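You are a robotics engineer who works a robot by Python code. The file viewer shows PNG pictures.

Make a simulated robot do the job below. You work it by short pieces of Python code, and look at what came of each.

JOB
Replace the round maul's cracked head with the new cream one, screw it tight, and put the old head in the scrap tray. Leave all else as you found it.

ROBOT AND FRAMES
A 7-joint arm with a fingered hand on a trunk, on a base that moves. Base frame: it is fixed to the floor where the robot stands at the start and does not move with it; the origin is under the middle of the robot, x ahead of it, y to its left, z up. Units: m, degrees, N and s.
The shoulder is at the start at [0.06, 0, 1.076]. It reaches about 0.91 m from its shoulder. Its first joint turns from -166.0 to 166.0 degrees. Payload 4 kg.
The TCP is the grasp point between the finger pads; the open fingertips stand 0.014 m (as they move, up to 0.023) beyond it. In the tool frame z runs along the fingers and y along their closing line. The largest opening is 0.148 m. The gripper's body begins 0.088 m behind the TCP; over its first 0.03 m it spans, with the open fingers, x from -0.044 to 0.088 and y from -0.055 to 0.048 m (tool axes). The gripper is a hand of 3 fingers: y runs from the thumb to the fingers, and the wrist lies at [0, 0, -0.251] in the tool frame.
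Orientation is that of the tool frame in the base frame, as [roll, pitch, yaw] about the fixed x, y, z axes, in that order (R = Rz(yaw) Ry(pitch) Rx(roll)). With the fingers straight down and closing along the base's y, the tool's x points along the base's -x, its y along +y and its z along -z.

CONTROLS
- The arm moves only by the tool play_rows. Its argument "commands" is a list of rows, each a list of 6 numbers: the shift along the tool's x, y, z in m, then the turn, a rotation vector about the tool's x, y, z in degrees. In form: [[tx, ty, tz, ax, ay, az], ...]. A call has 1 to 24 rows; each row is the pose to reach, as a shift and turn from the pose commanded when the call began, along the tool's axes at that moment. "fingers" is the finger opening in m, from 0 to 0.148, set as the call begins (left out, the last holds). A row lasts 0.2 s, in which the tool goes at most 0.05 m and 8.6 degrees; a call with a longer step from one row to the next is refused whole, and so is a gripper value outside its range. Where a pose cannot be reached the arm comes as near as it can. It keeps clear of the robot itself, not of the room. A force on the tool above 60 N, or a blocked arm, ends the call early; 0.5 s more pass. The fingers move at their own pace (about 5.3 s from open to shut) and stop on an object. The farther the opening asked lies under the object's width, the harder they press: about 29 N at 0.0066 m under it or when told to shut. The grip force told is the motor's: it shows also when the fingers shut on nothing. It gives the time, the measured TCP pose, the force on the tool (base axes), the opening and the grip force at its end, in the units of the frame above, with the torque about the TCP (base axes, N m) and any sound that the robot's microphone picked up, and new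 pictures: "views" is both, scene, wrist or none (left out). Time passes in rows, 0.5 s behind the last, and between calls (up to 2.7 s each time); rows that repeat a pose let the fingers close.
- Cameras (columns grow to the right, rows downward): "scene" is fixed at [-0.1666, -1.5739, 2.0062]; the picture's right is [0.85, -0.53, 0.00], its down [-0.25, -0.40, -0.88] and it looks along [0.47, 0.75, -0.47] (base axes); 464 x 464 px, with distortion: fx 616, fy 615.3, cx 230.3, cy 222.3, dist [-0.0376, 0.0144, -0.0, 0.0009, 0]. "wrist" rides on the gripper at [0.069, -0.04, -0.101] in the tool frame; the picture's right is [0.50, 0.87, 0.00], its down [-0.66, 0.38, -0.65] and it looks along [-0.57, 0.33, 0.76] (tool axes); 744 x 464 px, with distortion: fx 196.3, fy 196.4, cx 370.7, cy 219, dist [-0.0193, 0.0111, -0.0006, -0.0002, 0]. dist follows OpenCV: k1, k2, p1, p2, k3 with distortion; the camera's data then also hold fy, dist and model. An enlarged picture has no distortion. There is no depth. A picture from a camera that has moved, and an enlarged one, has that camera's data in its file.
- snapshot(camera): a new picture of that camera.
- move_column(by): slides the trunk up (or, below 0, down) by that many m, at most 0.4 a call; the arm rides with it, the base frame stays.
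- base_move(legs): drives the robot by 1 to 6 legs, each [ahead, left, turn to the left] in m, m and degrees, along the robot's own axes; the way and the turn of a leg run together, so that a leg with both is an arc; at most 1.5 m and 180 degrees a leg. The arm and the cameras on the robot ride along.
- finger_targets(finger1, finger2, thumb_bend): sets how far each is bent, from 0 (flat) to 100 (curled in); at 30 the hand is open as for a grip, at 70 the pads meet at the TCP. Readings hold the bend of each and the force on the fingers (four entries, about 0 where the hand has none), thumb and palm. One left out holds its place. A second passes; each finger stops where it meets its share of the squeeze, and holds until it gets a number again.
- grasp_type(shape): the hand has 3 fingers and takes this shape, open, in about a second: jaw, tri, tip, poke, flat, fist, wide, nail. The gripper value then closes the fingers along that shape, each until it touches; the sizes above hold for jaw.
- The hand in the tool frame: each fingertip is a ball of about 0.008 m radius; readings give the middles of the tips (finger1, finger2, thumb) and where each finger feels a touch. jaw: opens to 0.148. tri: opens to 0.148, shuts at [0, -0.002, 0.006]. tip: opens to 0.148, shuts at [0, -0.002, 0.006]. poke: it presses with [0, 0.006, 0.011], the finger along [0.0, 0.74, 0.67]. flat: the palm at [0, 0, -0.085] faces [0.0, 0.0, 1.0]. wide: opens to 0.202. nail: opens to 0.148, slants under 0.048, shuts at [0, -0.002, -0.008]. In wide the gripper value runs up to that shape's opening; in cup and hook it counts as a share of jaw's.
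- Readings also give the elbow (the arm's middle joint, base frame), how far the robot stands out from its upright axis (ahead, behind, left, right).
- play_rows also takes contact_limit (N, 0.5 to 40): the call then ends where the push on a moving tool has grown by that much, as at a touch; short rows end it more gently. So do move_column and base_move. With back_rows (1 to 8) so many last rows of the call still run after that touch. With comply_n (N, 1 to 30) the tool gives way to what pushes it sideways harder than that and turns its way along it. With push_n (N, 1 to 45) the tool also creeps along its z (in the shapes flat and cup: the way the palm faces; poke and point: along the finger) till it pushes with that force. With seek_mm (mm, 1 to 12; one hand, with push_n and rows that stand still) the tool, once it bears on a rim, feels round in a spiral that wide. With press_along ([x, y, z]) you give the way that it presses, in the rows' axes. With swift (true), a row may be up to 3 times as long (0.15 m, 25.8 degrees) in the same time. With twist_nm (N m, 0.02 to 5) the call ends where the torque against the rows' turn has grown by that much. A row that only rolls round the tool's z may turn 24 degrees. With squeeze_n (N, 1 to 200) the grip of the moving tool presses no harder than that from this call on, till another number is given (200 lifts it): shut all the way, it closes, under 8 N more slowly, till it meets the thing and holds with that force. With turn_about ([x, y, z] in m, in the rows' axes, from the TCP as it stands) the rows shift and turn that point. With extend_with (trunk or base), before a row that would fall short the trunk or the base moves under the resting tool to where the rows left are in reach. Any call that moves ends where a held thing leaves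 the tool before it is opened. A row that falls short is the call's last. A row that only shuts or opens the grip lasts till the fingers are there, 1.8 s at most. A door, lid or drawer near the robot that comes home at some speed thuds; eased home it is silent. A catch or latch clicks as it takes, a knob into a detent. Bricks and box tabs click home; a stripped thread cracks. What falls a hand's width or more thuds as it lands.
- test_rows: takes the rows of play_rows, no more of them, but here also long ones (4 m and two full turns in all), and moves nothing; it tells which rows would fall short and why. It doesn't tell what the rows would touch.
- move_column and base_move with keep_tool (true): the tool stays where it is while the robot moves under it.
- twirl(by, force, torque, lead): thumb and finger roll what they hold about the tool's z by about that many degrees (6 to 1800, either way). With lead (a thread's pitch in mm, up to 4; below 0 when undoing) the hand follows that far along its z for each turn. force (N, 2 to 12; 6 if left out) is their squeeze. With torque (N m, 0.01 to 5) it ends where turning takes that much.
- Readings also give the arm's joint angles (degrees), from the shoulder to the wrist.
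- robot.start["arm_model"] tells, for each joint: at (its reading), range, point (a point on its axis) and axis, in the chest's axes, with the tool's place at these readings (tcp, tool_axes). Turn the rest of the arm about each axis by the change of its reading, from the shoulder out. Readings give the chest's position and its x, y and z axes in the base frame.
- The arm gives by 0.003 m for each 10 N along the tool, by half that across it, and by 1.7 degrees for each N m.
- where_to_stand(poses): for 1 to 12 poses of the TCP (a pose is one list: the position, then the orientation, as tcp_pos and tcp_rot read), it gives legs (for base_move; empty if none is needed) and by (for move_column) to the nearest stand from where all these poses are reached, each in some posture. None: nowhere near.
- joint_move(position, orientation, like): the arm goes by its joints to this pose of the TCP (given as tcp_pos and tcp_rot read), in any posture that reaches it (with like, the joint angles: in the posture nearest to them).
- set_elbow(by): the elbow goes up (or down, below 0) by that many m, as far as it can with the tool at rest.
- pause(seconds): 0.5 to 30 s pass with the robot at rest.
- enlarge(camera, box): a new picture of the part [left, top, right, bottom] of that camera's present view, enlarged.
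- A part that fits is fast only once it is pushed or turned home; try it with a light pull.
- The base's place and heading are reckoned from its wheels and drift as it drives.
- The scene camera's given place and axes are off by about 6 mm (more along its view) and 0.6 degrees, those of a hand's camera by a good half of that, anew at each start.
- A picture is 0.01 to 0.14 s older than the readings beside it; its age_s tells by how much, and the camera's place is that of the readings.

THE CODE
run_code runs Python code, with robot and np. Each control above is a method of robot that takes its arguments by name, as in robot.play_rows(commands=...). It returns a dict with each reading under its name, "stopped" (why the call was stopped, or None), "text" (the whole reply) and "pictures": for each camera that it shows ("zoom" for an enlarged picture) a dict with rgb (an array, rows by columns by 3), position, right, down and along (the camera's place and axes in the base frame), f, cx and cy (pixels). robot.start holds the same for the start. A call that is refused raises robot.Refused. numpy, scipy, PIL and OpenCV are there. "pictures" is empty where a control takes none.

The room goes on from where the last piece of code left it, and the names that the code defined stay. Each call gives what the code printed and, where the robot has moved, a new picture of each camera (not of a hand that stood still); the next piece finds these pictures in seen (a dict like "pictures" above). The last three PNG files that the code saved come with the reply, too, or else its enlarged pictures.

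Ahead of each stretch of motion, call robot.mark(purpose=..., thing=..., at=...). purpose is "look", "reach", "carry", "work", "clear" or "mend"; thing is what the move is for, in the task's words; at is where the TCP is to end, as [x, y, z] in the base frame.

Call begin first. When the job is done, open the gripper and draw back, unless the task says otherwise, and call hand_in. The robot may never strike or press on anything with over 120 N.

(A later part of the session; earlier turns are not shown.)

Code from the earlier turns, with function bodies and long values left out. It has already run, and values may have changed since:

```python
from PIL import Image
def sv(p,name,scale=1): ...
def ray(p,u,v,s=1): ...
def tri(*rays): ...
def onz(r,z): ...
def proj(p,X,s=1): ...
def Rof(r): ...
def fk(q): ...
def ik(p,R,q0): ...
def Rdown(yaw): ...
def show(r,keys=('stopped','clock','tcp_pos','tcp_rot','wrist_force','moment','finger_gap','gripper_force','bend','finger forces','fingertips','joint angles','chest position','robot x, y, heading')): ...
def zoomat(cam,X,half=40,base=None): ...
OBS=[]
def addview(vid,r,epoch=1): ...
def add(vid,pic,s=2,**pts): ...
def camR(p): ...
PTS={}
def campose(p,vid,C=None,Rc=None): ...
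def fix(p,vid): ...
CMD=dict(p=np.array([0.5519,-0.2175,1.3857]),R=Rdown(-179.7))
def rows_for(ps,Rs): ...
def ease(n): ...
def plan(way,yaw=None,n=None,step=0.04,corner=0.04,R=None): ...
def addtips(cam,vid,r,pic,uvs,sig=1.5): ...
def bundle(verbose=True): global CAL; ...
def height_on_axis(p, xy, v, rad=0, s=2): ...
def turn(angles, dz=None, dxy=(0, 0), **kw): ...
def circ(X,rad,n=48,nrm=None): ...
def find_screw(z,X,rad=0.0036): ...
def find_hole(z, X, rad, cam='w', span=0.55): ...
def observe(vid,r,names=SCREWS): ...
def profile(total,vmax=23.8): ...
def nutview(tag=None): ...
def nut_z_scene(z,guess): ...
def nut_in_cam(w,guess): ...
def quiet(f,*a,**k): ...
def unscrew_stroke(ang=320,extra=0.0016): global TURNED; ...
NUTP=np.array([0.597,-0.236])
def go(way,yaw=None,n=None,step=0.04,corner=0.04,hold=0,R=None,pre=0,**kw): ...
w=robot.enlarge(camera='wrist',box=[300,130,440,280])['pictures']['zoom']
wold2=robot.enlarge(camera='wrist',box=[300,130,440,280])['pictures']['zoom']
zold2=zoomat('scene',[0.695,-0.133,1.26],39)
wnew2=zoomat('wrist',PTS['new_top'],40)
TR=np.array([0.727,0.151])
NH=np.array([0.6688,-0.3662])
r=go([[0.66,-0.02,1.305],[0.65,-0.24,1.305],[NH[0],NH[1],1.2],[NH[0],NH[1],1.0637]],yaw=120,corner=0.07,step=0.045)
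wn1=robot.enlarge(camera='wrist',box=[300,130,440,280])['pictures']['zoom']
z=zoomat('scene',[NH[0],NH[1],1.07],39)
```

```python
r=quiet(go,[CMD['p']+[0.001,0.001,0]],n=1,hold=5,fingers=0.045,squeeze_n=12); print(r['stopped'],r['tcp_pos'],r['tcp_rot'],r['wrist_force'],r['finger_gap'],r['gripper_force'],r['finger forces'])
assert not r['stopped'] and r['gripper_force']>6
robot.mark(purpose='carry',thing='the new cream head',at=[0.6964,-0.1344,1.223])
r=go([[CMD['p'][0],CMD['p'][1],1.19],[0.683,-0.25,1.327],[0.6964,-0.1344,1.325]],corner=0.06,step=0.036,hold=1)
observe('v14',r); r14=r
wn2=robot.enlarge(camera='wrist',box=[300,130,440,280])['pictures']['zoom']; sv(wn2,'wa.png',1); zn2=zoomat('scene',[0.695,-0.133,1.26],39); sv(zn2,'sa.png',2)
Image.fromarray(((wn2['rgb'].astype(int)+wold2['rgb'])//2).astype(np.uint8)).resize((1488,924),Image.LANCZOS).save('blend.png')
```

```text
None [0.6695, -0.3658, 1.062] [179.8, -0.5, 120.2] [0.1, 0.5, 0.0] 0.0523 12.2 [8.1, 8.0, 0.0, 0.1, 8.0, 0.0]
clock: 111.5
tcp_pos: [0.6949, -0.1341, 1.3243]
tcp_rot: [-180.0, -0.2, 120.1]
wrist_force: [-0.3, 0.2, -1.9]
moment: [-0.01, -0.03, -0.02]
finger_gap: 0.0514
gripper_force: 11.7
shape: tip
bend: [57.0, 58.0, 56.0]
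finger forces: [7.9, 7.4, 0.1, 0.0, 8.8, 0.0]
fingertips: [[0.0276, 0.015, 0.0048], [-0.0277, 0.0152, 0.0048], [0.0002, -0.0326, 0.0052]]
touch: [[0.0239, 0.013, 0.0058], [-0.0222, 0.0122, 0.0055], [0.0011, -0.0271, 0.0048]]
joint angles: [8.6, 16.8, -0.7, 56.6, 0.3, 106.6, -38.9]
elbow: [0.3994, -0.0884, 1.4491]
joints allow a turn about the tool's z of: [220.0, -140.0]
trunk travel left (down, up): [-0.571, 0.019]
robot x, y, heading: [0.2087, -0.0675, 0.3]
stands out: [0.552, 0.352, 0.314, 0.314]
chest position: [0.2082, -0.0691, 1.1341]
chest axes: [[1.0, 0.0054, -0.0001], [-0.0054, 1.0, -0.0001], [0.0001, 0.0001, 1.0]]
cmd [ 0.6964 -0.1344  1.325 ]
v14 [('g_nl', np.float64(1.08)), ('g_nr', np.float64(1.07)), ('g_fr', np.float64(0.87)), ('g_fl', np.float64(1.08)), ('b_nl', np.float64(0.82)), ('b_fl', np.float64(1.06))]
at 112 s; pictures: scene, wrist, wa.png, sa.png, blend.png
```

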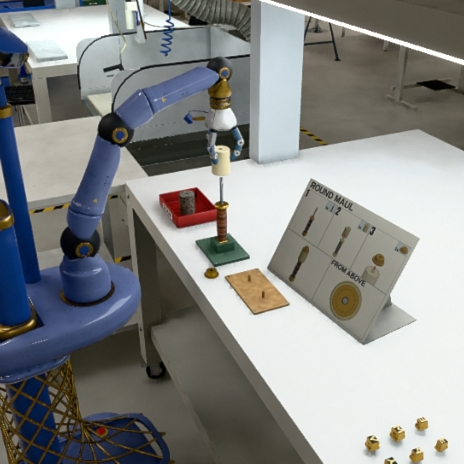

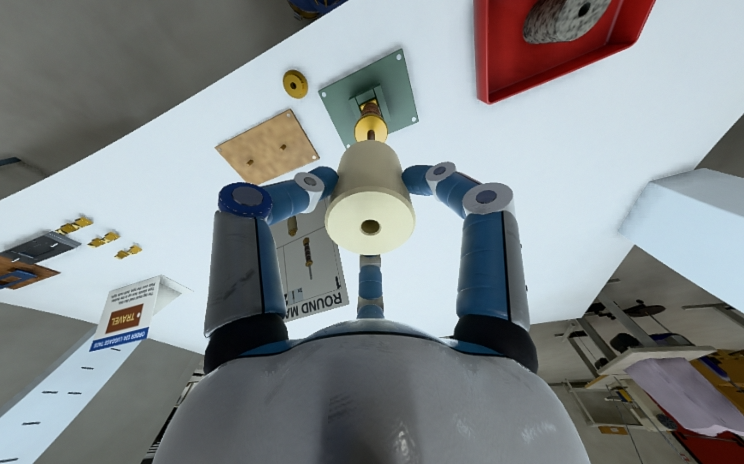

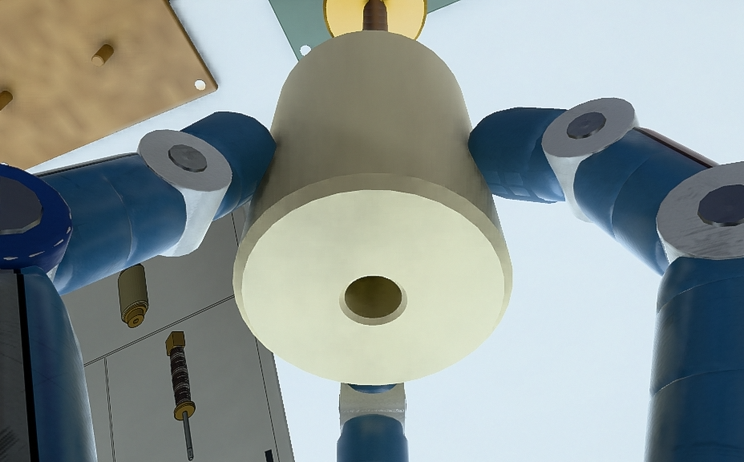

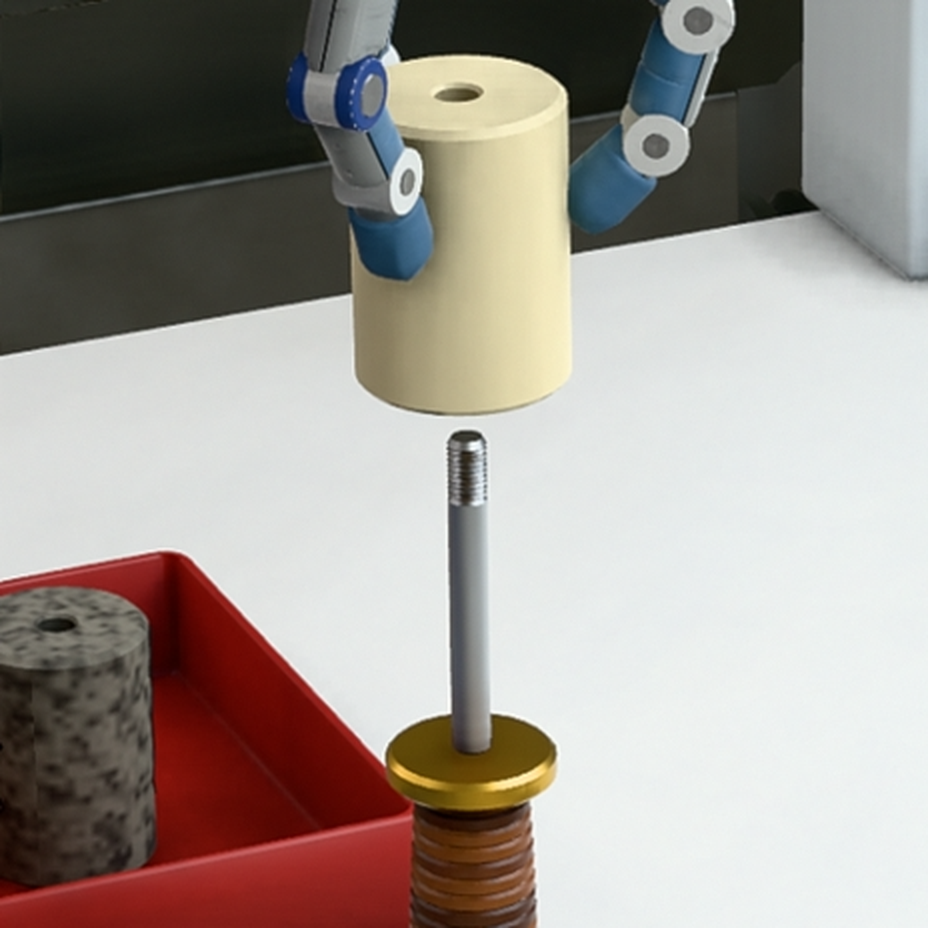

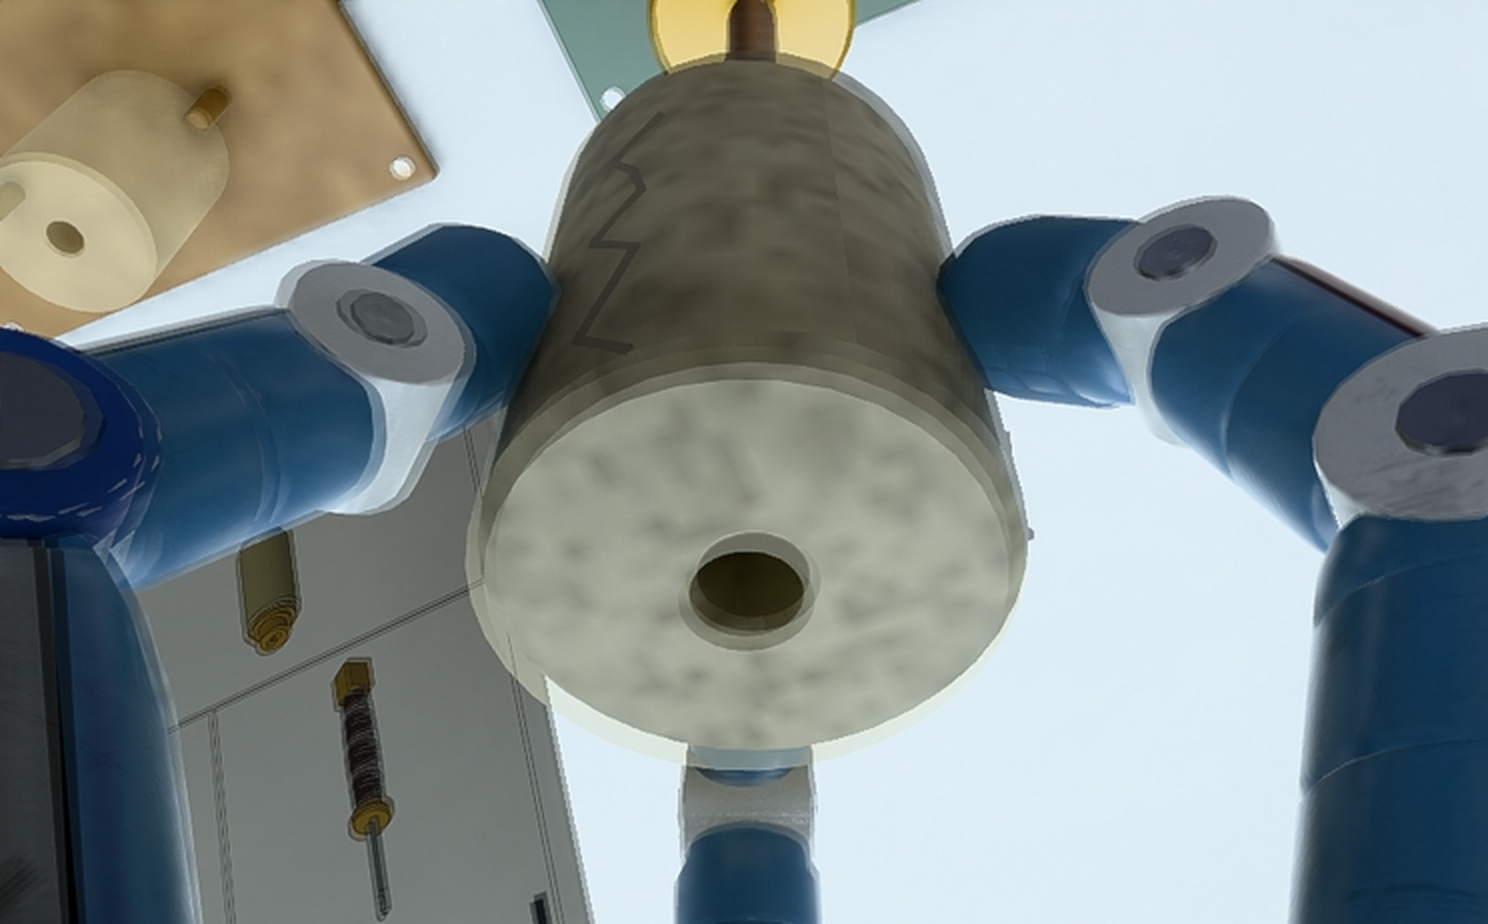

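```python
OBS[:]=[o for o in OBS if not (o[0]=='v14' and o[2] in('g_fr','b_nl','b_nr'))]
r=go([[0.6969,-0.1341,1.316],[0.6969,-0.1341,1.216]],n=16,corner=0.003,contact_limit=3.5)
w=robot.enlarge(camera='wrist',box=[300,130,440,280])['pictures']['zoom']; sv(w,'wa.png',1); z=zoomat('scene',[0.695,-0.133,1.26],39); sv(z,'sa.png',2)
```

```text
clock: 113.8
tcp_pos: [0.6958, -0.1327, 1.2907]
tcp_rot: [179.9, -0.3, 120.1]
wrist_force: [-1.1, -0.3, -1.0]
moment: [0.05, -0.01, -0.01]
finger_gap: 0.0516
gripper_force: 12.4
shape: tip
bend: [58.0, 58.0, 56.0]
finger forces: [8.5, 7.9, 0.0, 0.1, 9.8, 0.1]
fingertips: [[0.027, 0.0149, 0.0051], [-0.028, 0.0146, 0.0054], [0.0002, -0.0326, 0.0052]]
touch: [[0.0214, 0.013, 0.0047], [-0.0243, 0.0105, 0.0047], [0.0014, -0.0273, 0.0051]]
joint angles: [8.6, 14.6, -0.6, 66.0, 0.3, 99.5, -38.9]
elbow: [0.3859, -0.0893, 1.4515]
joints allow a turn about the tool's z of: [220.0, -140.0]
trunk travel left (down, up): [-0.571, 0.019]
robot x, y, heading: [0.2087, -0.0676, 0.3]
stands out: [0.553, 0.352, 0.314, 0.314]
chest position: [0.2082, -0.0691, 1.1341]
chest axes: [[1.0, 0.0055, -0.0001], [-0.0055, 1.0, 0.0], [0.0001, 0.0, 1.0]]
stopped in row 7: the force on the tool changed by as much as was asked; the commanded pose now lies on the row's line, as far along as the tool got
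cmd [ 0.6969 -0.1341  1.2907]
at 114 s; pictures: scene, wrist, wa.png, sa.png
```

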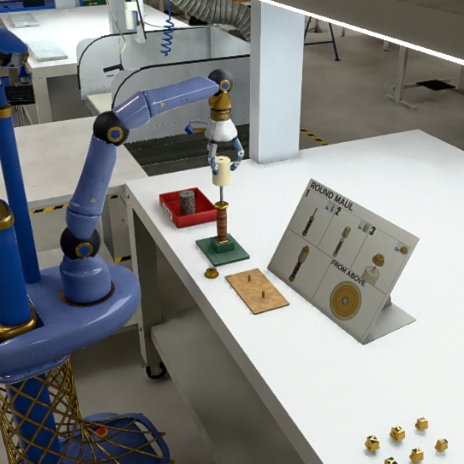

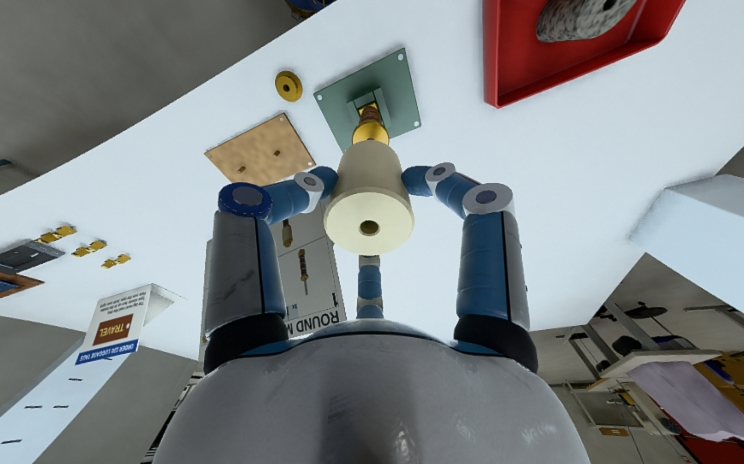

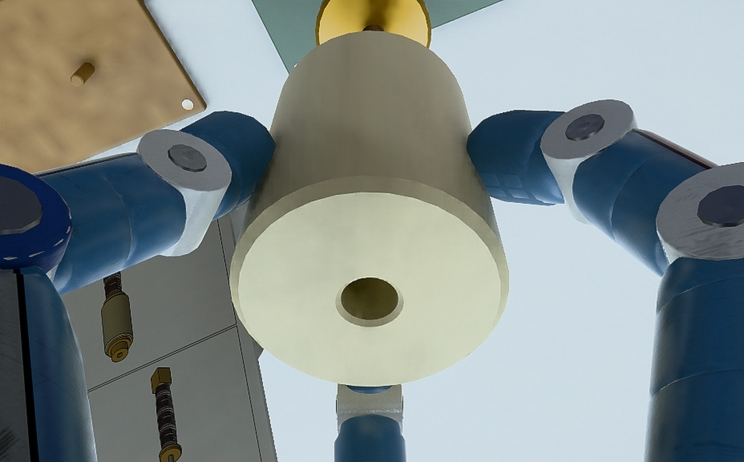

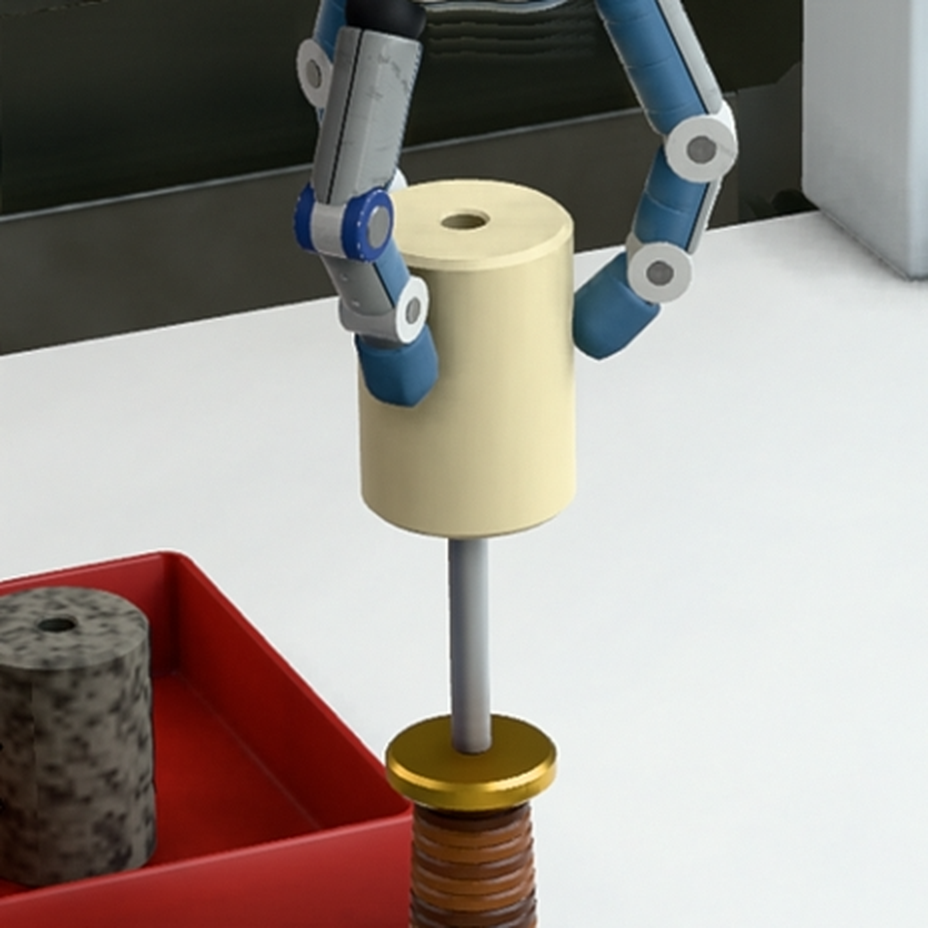

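```python
r=go([[0.6962,-0.1347,1.286],[0.6962,-0.1347,1.216]],n=12,corner=0.002,contact_limit=6)
w=robot.enlarge(camera='wrist',box=[300,130,440,280])['pictures']['zoom']; sv(w,'wa.png',1); z=zoomat('scene',[0.695,-0.133,1.26],39); sv(z,'sa.png',2)
```

```text
clock: 114.8
tcp_pos: [0.6955, -0.1348, 1.2887]
tcp_rot: [179.9, -0.3, 120.1]
wrist_force: [0.0, 0.5, -2.1]
moment: [0.01, -0.02, -0.01]
finger_gap: 0.0516
gripper_force: 11.7
shape: tip
bend: [57.0, 58.0, 56.0]
finger forces: [7.9, 7.4, 0.0, 0.0, 9.2, 0.0]
fingertips: [[0.0282, 0.015, 0.0048], [-0.028, 0.0146, 0.0054], [0.0002, -0.0326, 0.0052]]
touch: [[0.0226, 0.0129, 0.0054], [-0.0229, 0.0119, 0.0047], [0.0008, -0.0268, 0.0054]]
joint angles: [8.7, 14.4, -0.7, 66.4, 0.4, 99.2, -39.0]
elbow: [0.387, -0.0882, 1.4558]
joints allow a turn about the tool's z of: [220.0, -140.0]
trunk travel left (down, up): [-0.571, 0.019]
robot x, y, heading: [0.2087, -0.0675, 0.3]
stands out: [0.553, 0.352, 0.314, 0.314]
chest position: [0.2084, -0.0691, 1.1341]
chest axes: [[1.0, 0.0055, -0.0003], [-0.0055, 1.0, 0.0], [0.0003, 0.0, 1.0]]
stopped in row 3: the force on the tool changed by as much as was asked; the commanded pose now lies on the row's line, as far along as the tool got
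cmd [ 0.6966 -0.1344  1.2885]
at 115 s; pictures: scene, wrist, wa.png, sa.png
```

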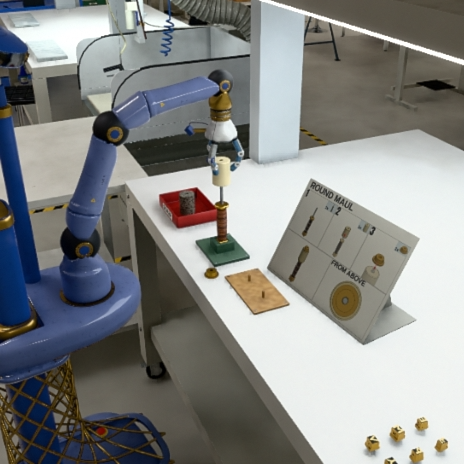

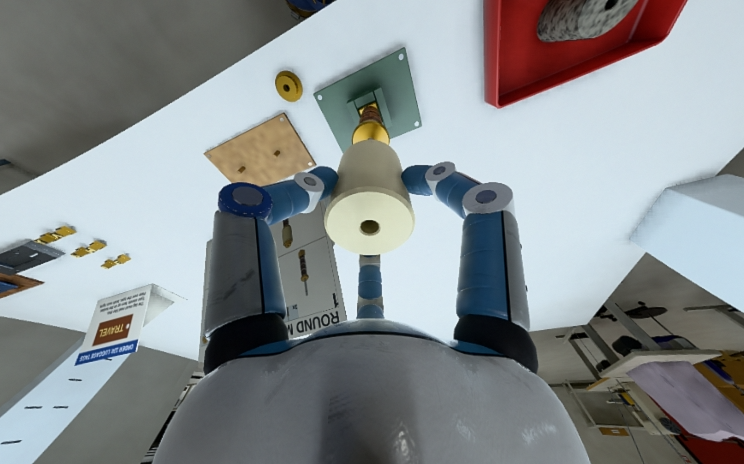

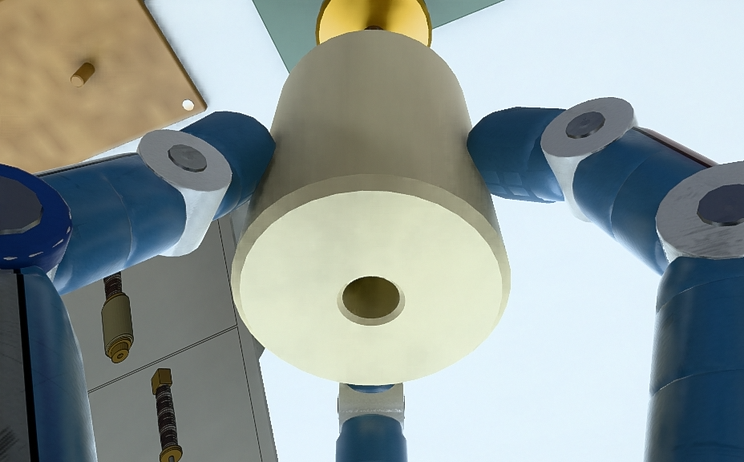

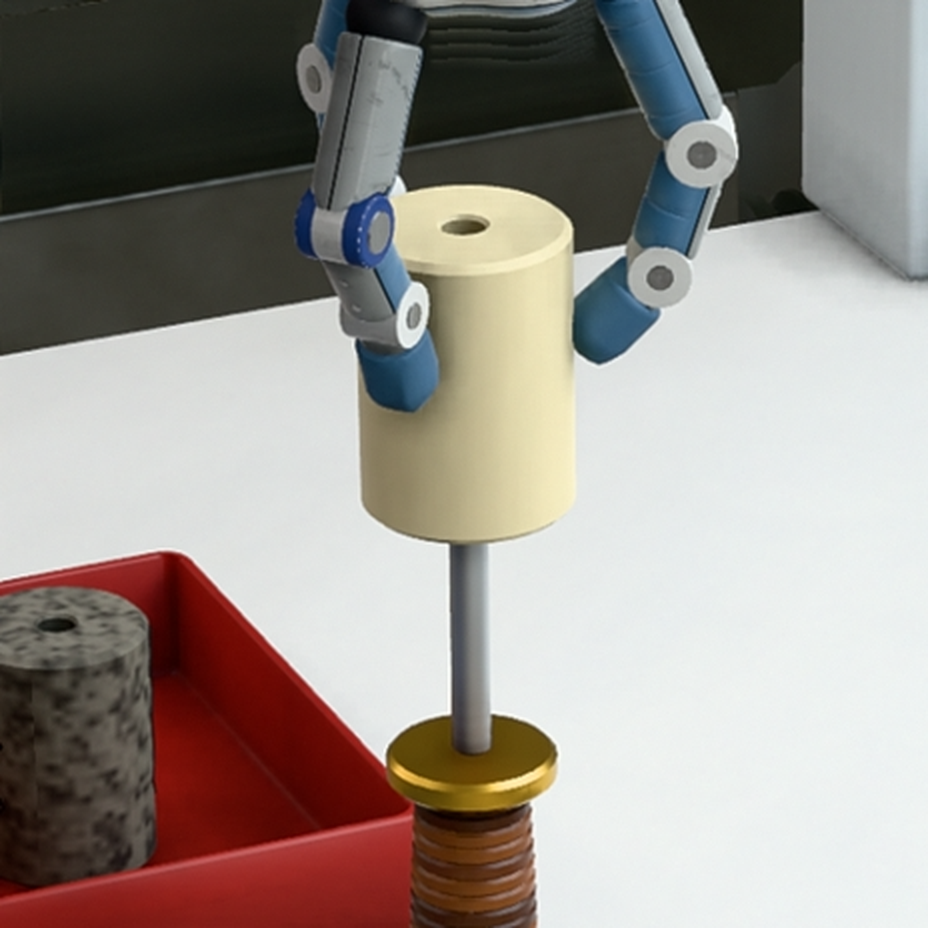

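```python
r15=r; observe('v15',r,['g_nl','g_nr','g_fl','b_nl','b_nr','b_fl'])
wq=robot.enlarge(camera='wrist',box=[330,108,410,186])['pictures']['zoom']; sv(wq,'wa.png',2)
wq2=robot.enlarge(camera='wrist',box=[330,180,410,258])['pictures']['zoom']; sv(wq2,'wb.png',2)
zq=zoomat('scene',[0.695,-0.133,1.26],39)
def edge_x(img,row,x0,w=5,h=2):
    a=img[row-h:row+h+1].astype(float).mean(0); g=np.linalg.norm(np.diff(a,axis=0),axis=1)
    i=x0-w+np.argmax(g[x0-w:x0+w+1]); k=np.arange(i-1,i+2); return (k*g[k]).sum()/g[k].sum()+0.5
def lat(p,img,row,xl,xr,cam):
    a,b=edge_x(img,row,xl),edge_x(img,row,xr); q=fix(p,cam); out=[]
    for x in (a,b):
        o,d=ray(q,x,row); n=np.array([d[1],-d[0]]); n/=np.linalg.norm(n); out.append((o[:2]-PTS['rod_top'][:2])@n)
    return round(np.mean(out)*1000,2),round(abs(out[1]-out[0])*1000,2)
for nm,zz,L in [('free rod',zn2,[(228,223,244),(240,223,244),(248,223,244),(258,224,244),(280,224,244),(345,225,245),(384,193,278)]),('now',zq,[(125,179,286),(215,180,287),(240,181,288),(280,224,244),(345,225,245),(384,193,278)])]:
    print(nm,[(l[0],)+lat(zz,zz['rgb'],*l,'S') for l in L])
Image.fromarray(np.hstack([zn2['rgb'][190:300,190:280],zq['rgb'][190:300,190:280]])).resize((1260,770),Image.LANCZOS).save('sa.png')
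```

```text
v15 [('g_nl', np.float64(1.07)), ('g_nr', np.float64(1.06)), ('g_fl', np.float64(1.1)), ('b_nl', np.float64(0.86)), ('b_nr', np.float64(0.76)), ('b_fl', np.float64(1.05))]
free rod [(228, np.float64(0.1), np.float64(9.64)), (240, np.float64(-0.12), np.float64(9.08)), (248, np.float64(-0.19), np.float64(9.06)), (258, np.float64(-0.0), np.float64(9.51)), (280, np.float64(0.08), np.float64(9.77)), (345, np.float64(0.15), np.float64(9.76)), (384, np.float64(1.06), np.float64(41.4))]
now [(125, np.float64(0.55), np.float64(53.13)), (215, np.float64(0.43), np.float64(53.92)), (240, np.float64(0.41), np.float64(53.81)), (280, np.float64(0.24), np.float64(9.64)), (345, np.float64(0.18), np.float64(9.75)), (384, np.float64(-0.06), np.float64(44.24))]
at 115 s; pictures: wa.png, wb.png, sa.png
```

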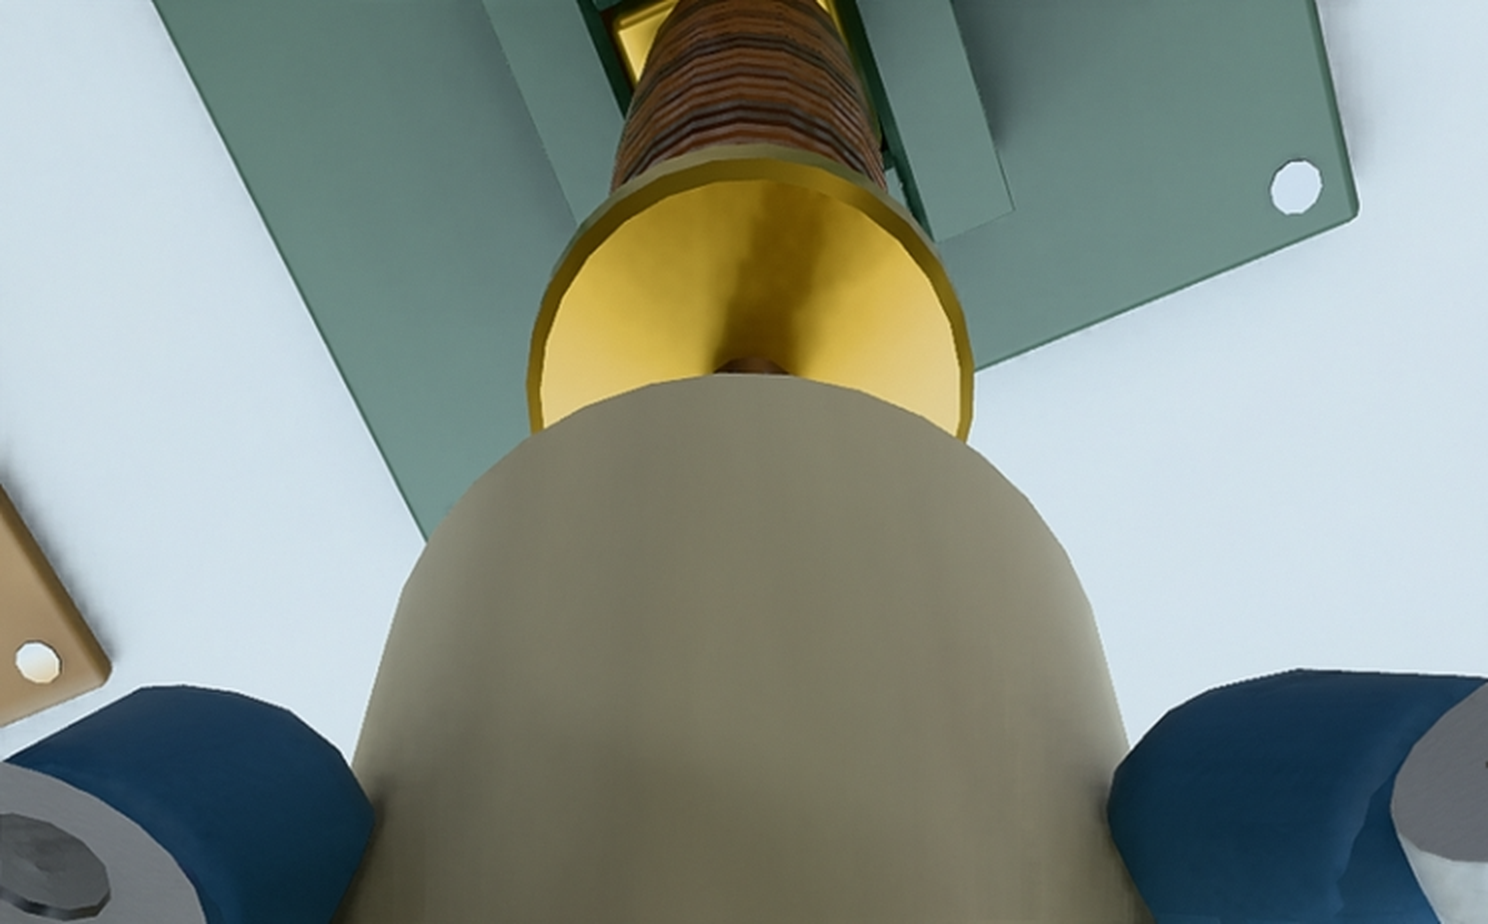

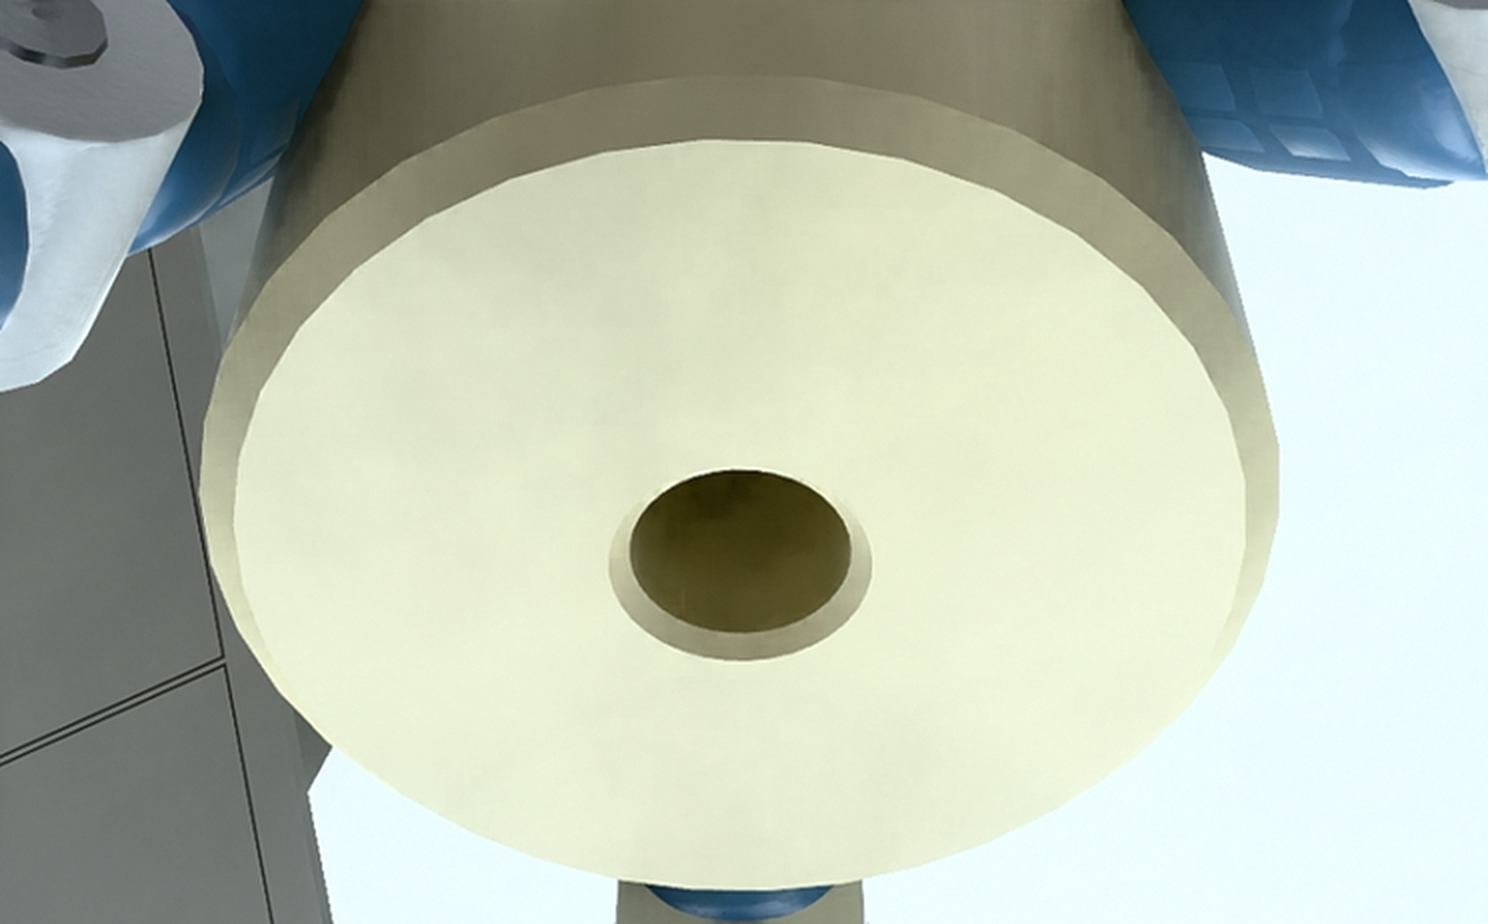

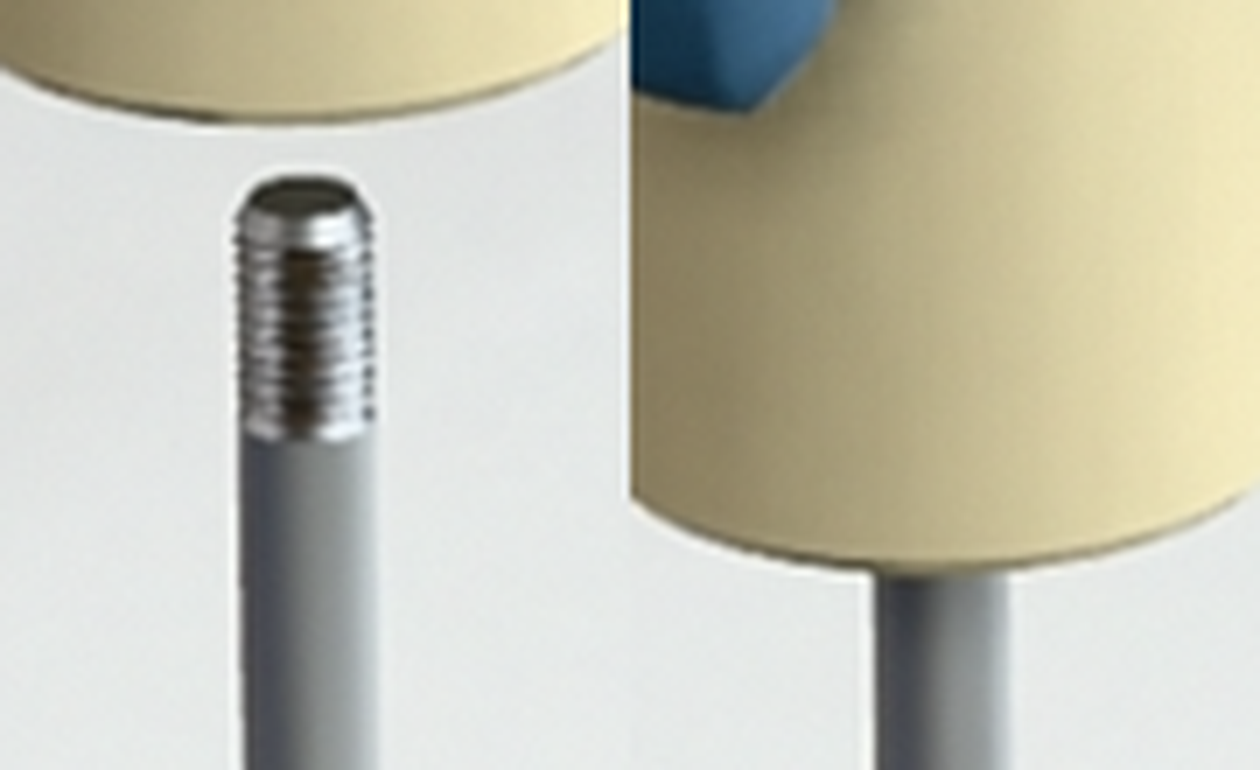

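```python
OBS[:]=[o for o in OBS if not (o[0]=='v15' and o[2] in('b_nl','b_nr'))]
quiet(bundle); print(PTS['rod_top'],{k:CAL['v'][k] for k in ['v12','v14','v15']})
def lat2(p,cam,row,a,b,s=2):
    q=fix(p,cam); out=[]
    for x in (a,b):
        o,d=ray(q,x,row,s); n=np.array([d[1],-d[0]]); n/=np.linalg.norm(n); out.append((o[:2]-PTS['rod_top'][:2])@n)
    o,d=ray(q,(a+b)/2,row,s); n=np.array([d[1],-d[0]]); n/=np.linalg.norm(n)
    return round(np.mean(out)*1000,2),round(abs(out[1]-out[0])*1000,2),n
print('collar',lat(wq,wq['rgb'],175,265,486,'v15'),lat2(wq,'v15',350,530,971))
print('handle',lat(wq,wq['rgb'],80,309,439,'v15'))
print('head low',lat(wq,wq['rgb'],350,183,557,'v15'),lat(wq,wq['rgb'],325,191,552,'v15'))
print('head top',lat(wq2,wq2['rgb'],140,120,620,'v15'),lat2(wq2,'v15',560,609,872))
print('v14 rod',lat(wn2,wn2['rgb'],18,363,387,'v14'),'head',lat(wn2,wn2['rgb'],100,279,466,'v14'))
print('v12 rod',lat(wold2,wold2['rgb'],14,365,389,'v12'),'head',lat(wold2,wold2['rgb'],100,283,469,'v12'))
print(lat2(zq,'S',480,362,577))
```

```text
[ 0.6965 -0.1336  1.2551] {'v12': array([-0.    , -0.0003, -0.    , -0.0005, -0.0002, -0.0008]), 'v14': array([-0.0002,  0.0006, -0.001 ,  0.0018,  0.0006, -0.0007]), 'v15': array([-0.0003, -0.    ,  0.0005,  0.0004,  0.0002, -0.0016])}
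collar (np.float64(0.23), np.float64(43.57)) (np.float64(0.22), np.float64(43.54), array([-0.4878, -0.873 ]))
handle (np.float64(0.14), np.float64(32.93))
head low (np.float64(1.03), np.float64(53.67)) (np.float64(0.99), np.float64(53.61))
head top (np.float64(1.2), np.float64(53.72)) (np.float64(1.33), np.float64(13.08), array([-0.5008, -0.8656]))
v14 rod (np.float64(0.2), np.float64(9.73)) head (np.float64(1.64), np.float64(53.9))
v12 rod (np.float64(-0.31), np.float64(9.86)) head (np.float64(0.32), np.float64(54.14))
(np.float64(0.84), np.float64(53.84), array([ 0.8589, -0.5121]))
at 115 s; pictures: none, as the robot has not moved
```

```python
c=CMD['p']+[0.0002,0.0013,0]
ps=[c+[0,0,0.0002],c]+[np.r_[c[:2],zz] for zz in np.r_[c[2]-0.002,np.linspace(c[2]-0.005,1.216,14)]]
def run(ps,Rs=None,**kw):
    global plan
    old=plan; plan=lambda *a,**k:(list(ps),list(Rs) if Rs is not None else [CMD['R']]*len(ps))
    try: return go(None,**kw)
    finally: plan=old
r=run(ps,contact_limit=8)
w=robot.enlarge(camera='wrist',box=[300,130,440,280])['pictures']['zoom']; sv(w,'wa.png',1); z=zoomat('scene',[0.695,-0.133,1.26],39); sv(z,'sa.png',2)
```

```text
clock: 118.8
tcp_pos: [0.6973, -0.1335, 1.2207]
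tcp_rot: [179.9, -0.2, 120.1]
wrist_force: [-0.8, 0.1, 0.6]
moment: [-0.03, -0.02, -0.02]
finger_gap: 0.0517
gripper_force: 11.7
shape: tip
bend: [57.0, 58.0, 56.0]
finger forces: [7.8, 7.8, 0.1, 0.1, 10.4, 0.1]
fingertips: [[0.0282, 0.015, 0.0048], [-0.028, 0.0146, 0.0054], [0.0002, -0.0326, 0.0052]]
touch: [[0.0229, 0.0132, 0.0052], [-0.0237, 0.0105, 0.0054], [0.0018, -0.0275, 0.0054]]
joint angles: [8.5, 12.4, -0.6, 81.7, 0.3, 85.9, -38.8]
elbow: [0.3748, -0.0855, 1.4568]
joints allow a turn about the tool's z of: [220.0, -140.0]
trunk travel left (down, up): [-0.571, 0.019]
robot x, y, heading: [0.2087, -0.0675, 0.3]
stands out: [0.553, 0.352, 0.313, 0.314]
chest position: [0.2081, -0.0691, 1.1342]
chest axes: [[1.0, 0.0055, 0.0], [-0.0055, 1.0, 0.0], [0.0, 0.0, 1.0]]
cmd [ 0.6968 -0.1331  1.216 ]
at 119 s; pictures: scene, wrist, wa.png, sa.png
```

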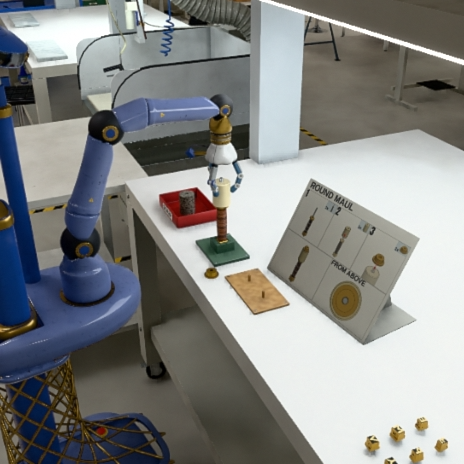

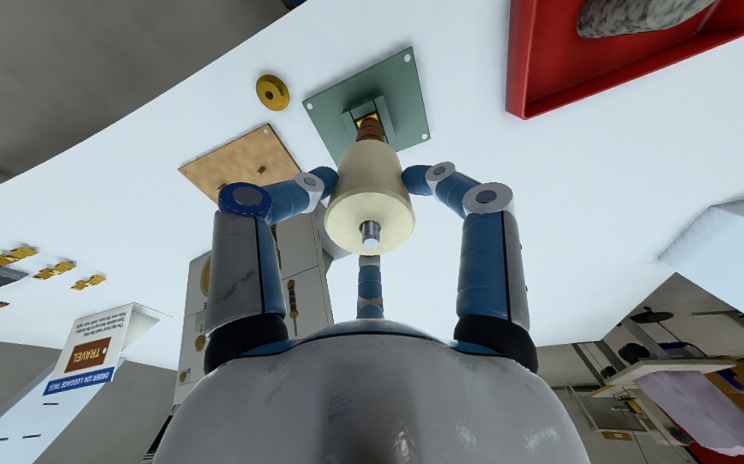

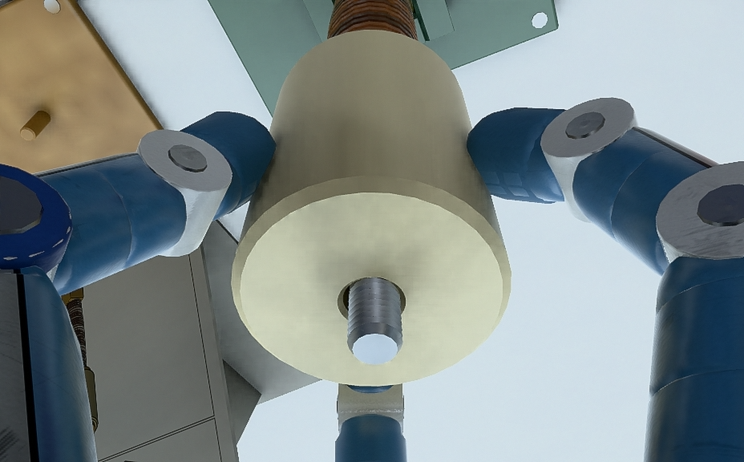

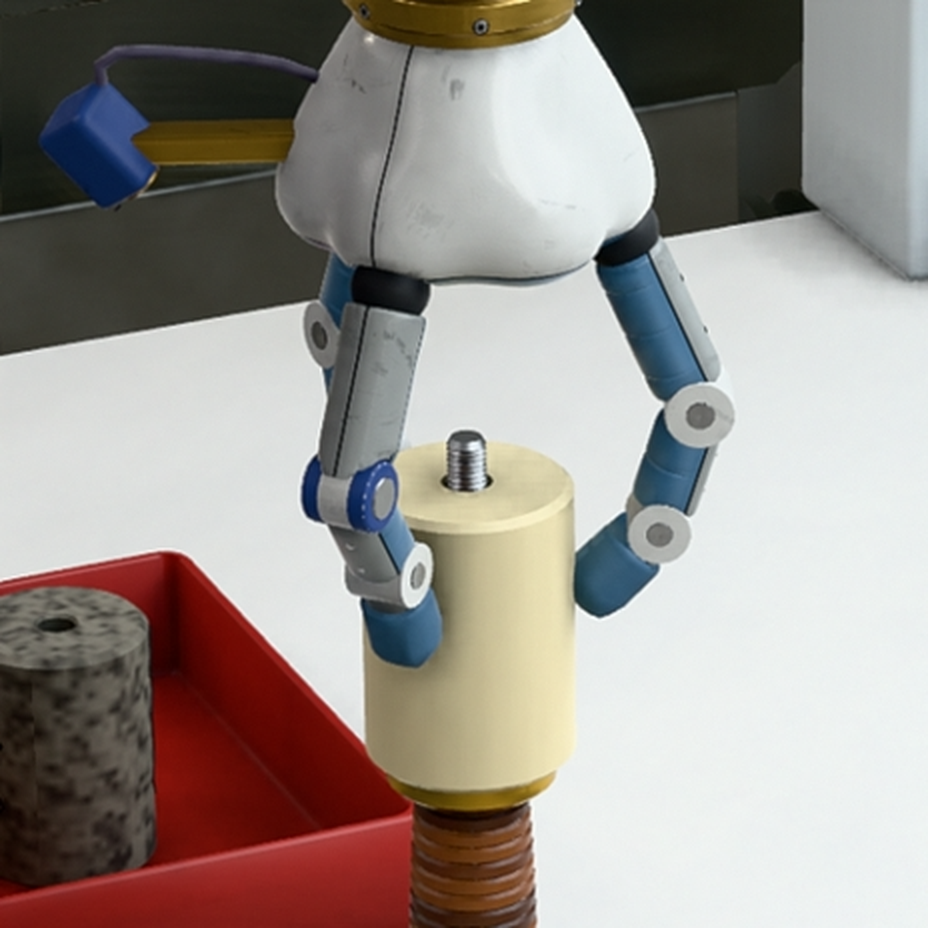

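```python
robot.mark(purpose='clear',thing='the new cream head',at=[0.6968,-0.1331,1.29])
r=quiet(go,[CMD['p']+[0,0,0.07]],n=4,pre=1,fingers=0.070); print(r['stopped'],r['tcp_pos'],CMD['p'],r['wrist_force'],r['finger_gap'])
assert not r['stopped']
if abs(r['tcp_pos'][2]-CMD['p'][2])>0.002: CMD['p'][2]=r['tcp_pos'][2]+0.0003
observe('v16',r,['g_nl','g_nr','g_fl']); wrod=robot.enlarge(camera='wrist',box=[325,140,415,230])['pictures']['zoom']; sv(wrod,'wb.png',1)
NP=np.array([0.598,-0.2347])
robot.mark(purpose='reach',thing="the maul's nut",at=[NP[0],NP[1],1.0205])
r=go([[NP[0]+0.01,NP[1]+0.01,1.29],[NP[0],NP[1],1.2],[NP[0],NP[1],1.022]],corner=0.05,n=15,fingers=0.042,hold=1)
observe('v17',r,['g_nr','g_fr','b_nl','b_fl','g_nl']); r17=r
wk=robot.enlarge(camera='wrist',box=[325,151,415,241])['pictures']['zoom']; sv(wk,'wa.png',2); z=zoomat('scene',[NUTP[0],NUTP[1],1.03],39); sv(z,'sa.png',2)
print(nut_in_cam(wk,PTS['nut_park']))
```

```text
None [0.6956, -0.1335, 1.2884] [ 0.6968 -0.1331  1.286 ] [0.2, 0.6, -0.3] 0.0697
v16 [('g_nl', np.float64(1.07)), ('g_nr', np.float64(1.08)), ('g_fl', np.float64(1.09))]
clock: 124.7
tcp_pos: [0.5957, -0.2344, 1.0204]
tcp_rot: [179.9, -0.2, 120.0]
wrist_force: [0.4, -0.6, -0.7]
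moment: [0.02, 0.0, 0.02]
finger_gap: 0.0424
gripper_force: 0.0
shape: tip
bend: [59.0, 59.0, 58.0]
finger forces: [0.0, 0.0, 0.1, 0.0, 0.1, 0.0]
fingertips: [[0.0258, 0.0145, 0.0057], [-0.0244, 0.0153, 0.0062], [-0.0006, -0.0296, 0.0054]]
joint angles: [20.0, 11.3, -8.0, 120.4, 2.3, 48.5, -59.1]
elbow: [0.3611, -0.1089, 1.4607]
joints allow a turn about the tool's z of: [290.0, -120.0]
trunk travel left (down, up): [-0.571, 0.019]
robot x, y, heading: [0.2087, -0.0675, 0.3]
stands out: [0.451, 0.352, 0.313, 0.314]
chest position: [0.2082, -0.0691, 1.1341]
chest axes: [[1.0, 0.0055, 0.0], [-0.0055, 1.0, 0.0], [0.0, 0.0, 1.0]]
cmd [ 0.598  -0.2347  1.022 ]
v17 [('g_nr', np.float64(1.09)), ('b_nl', np.float64(1.07)), ('g_nl', np.float64(1.18))]
[ 0.0009 -0.0108  0.1371]
at 125 s; pictures: scene, wrist, wb.png, wa.png, sa.png
```

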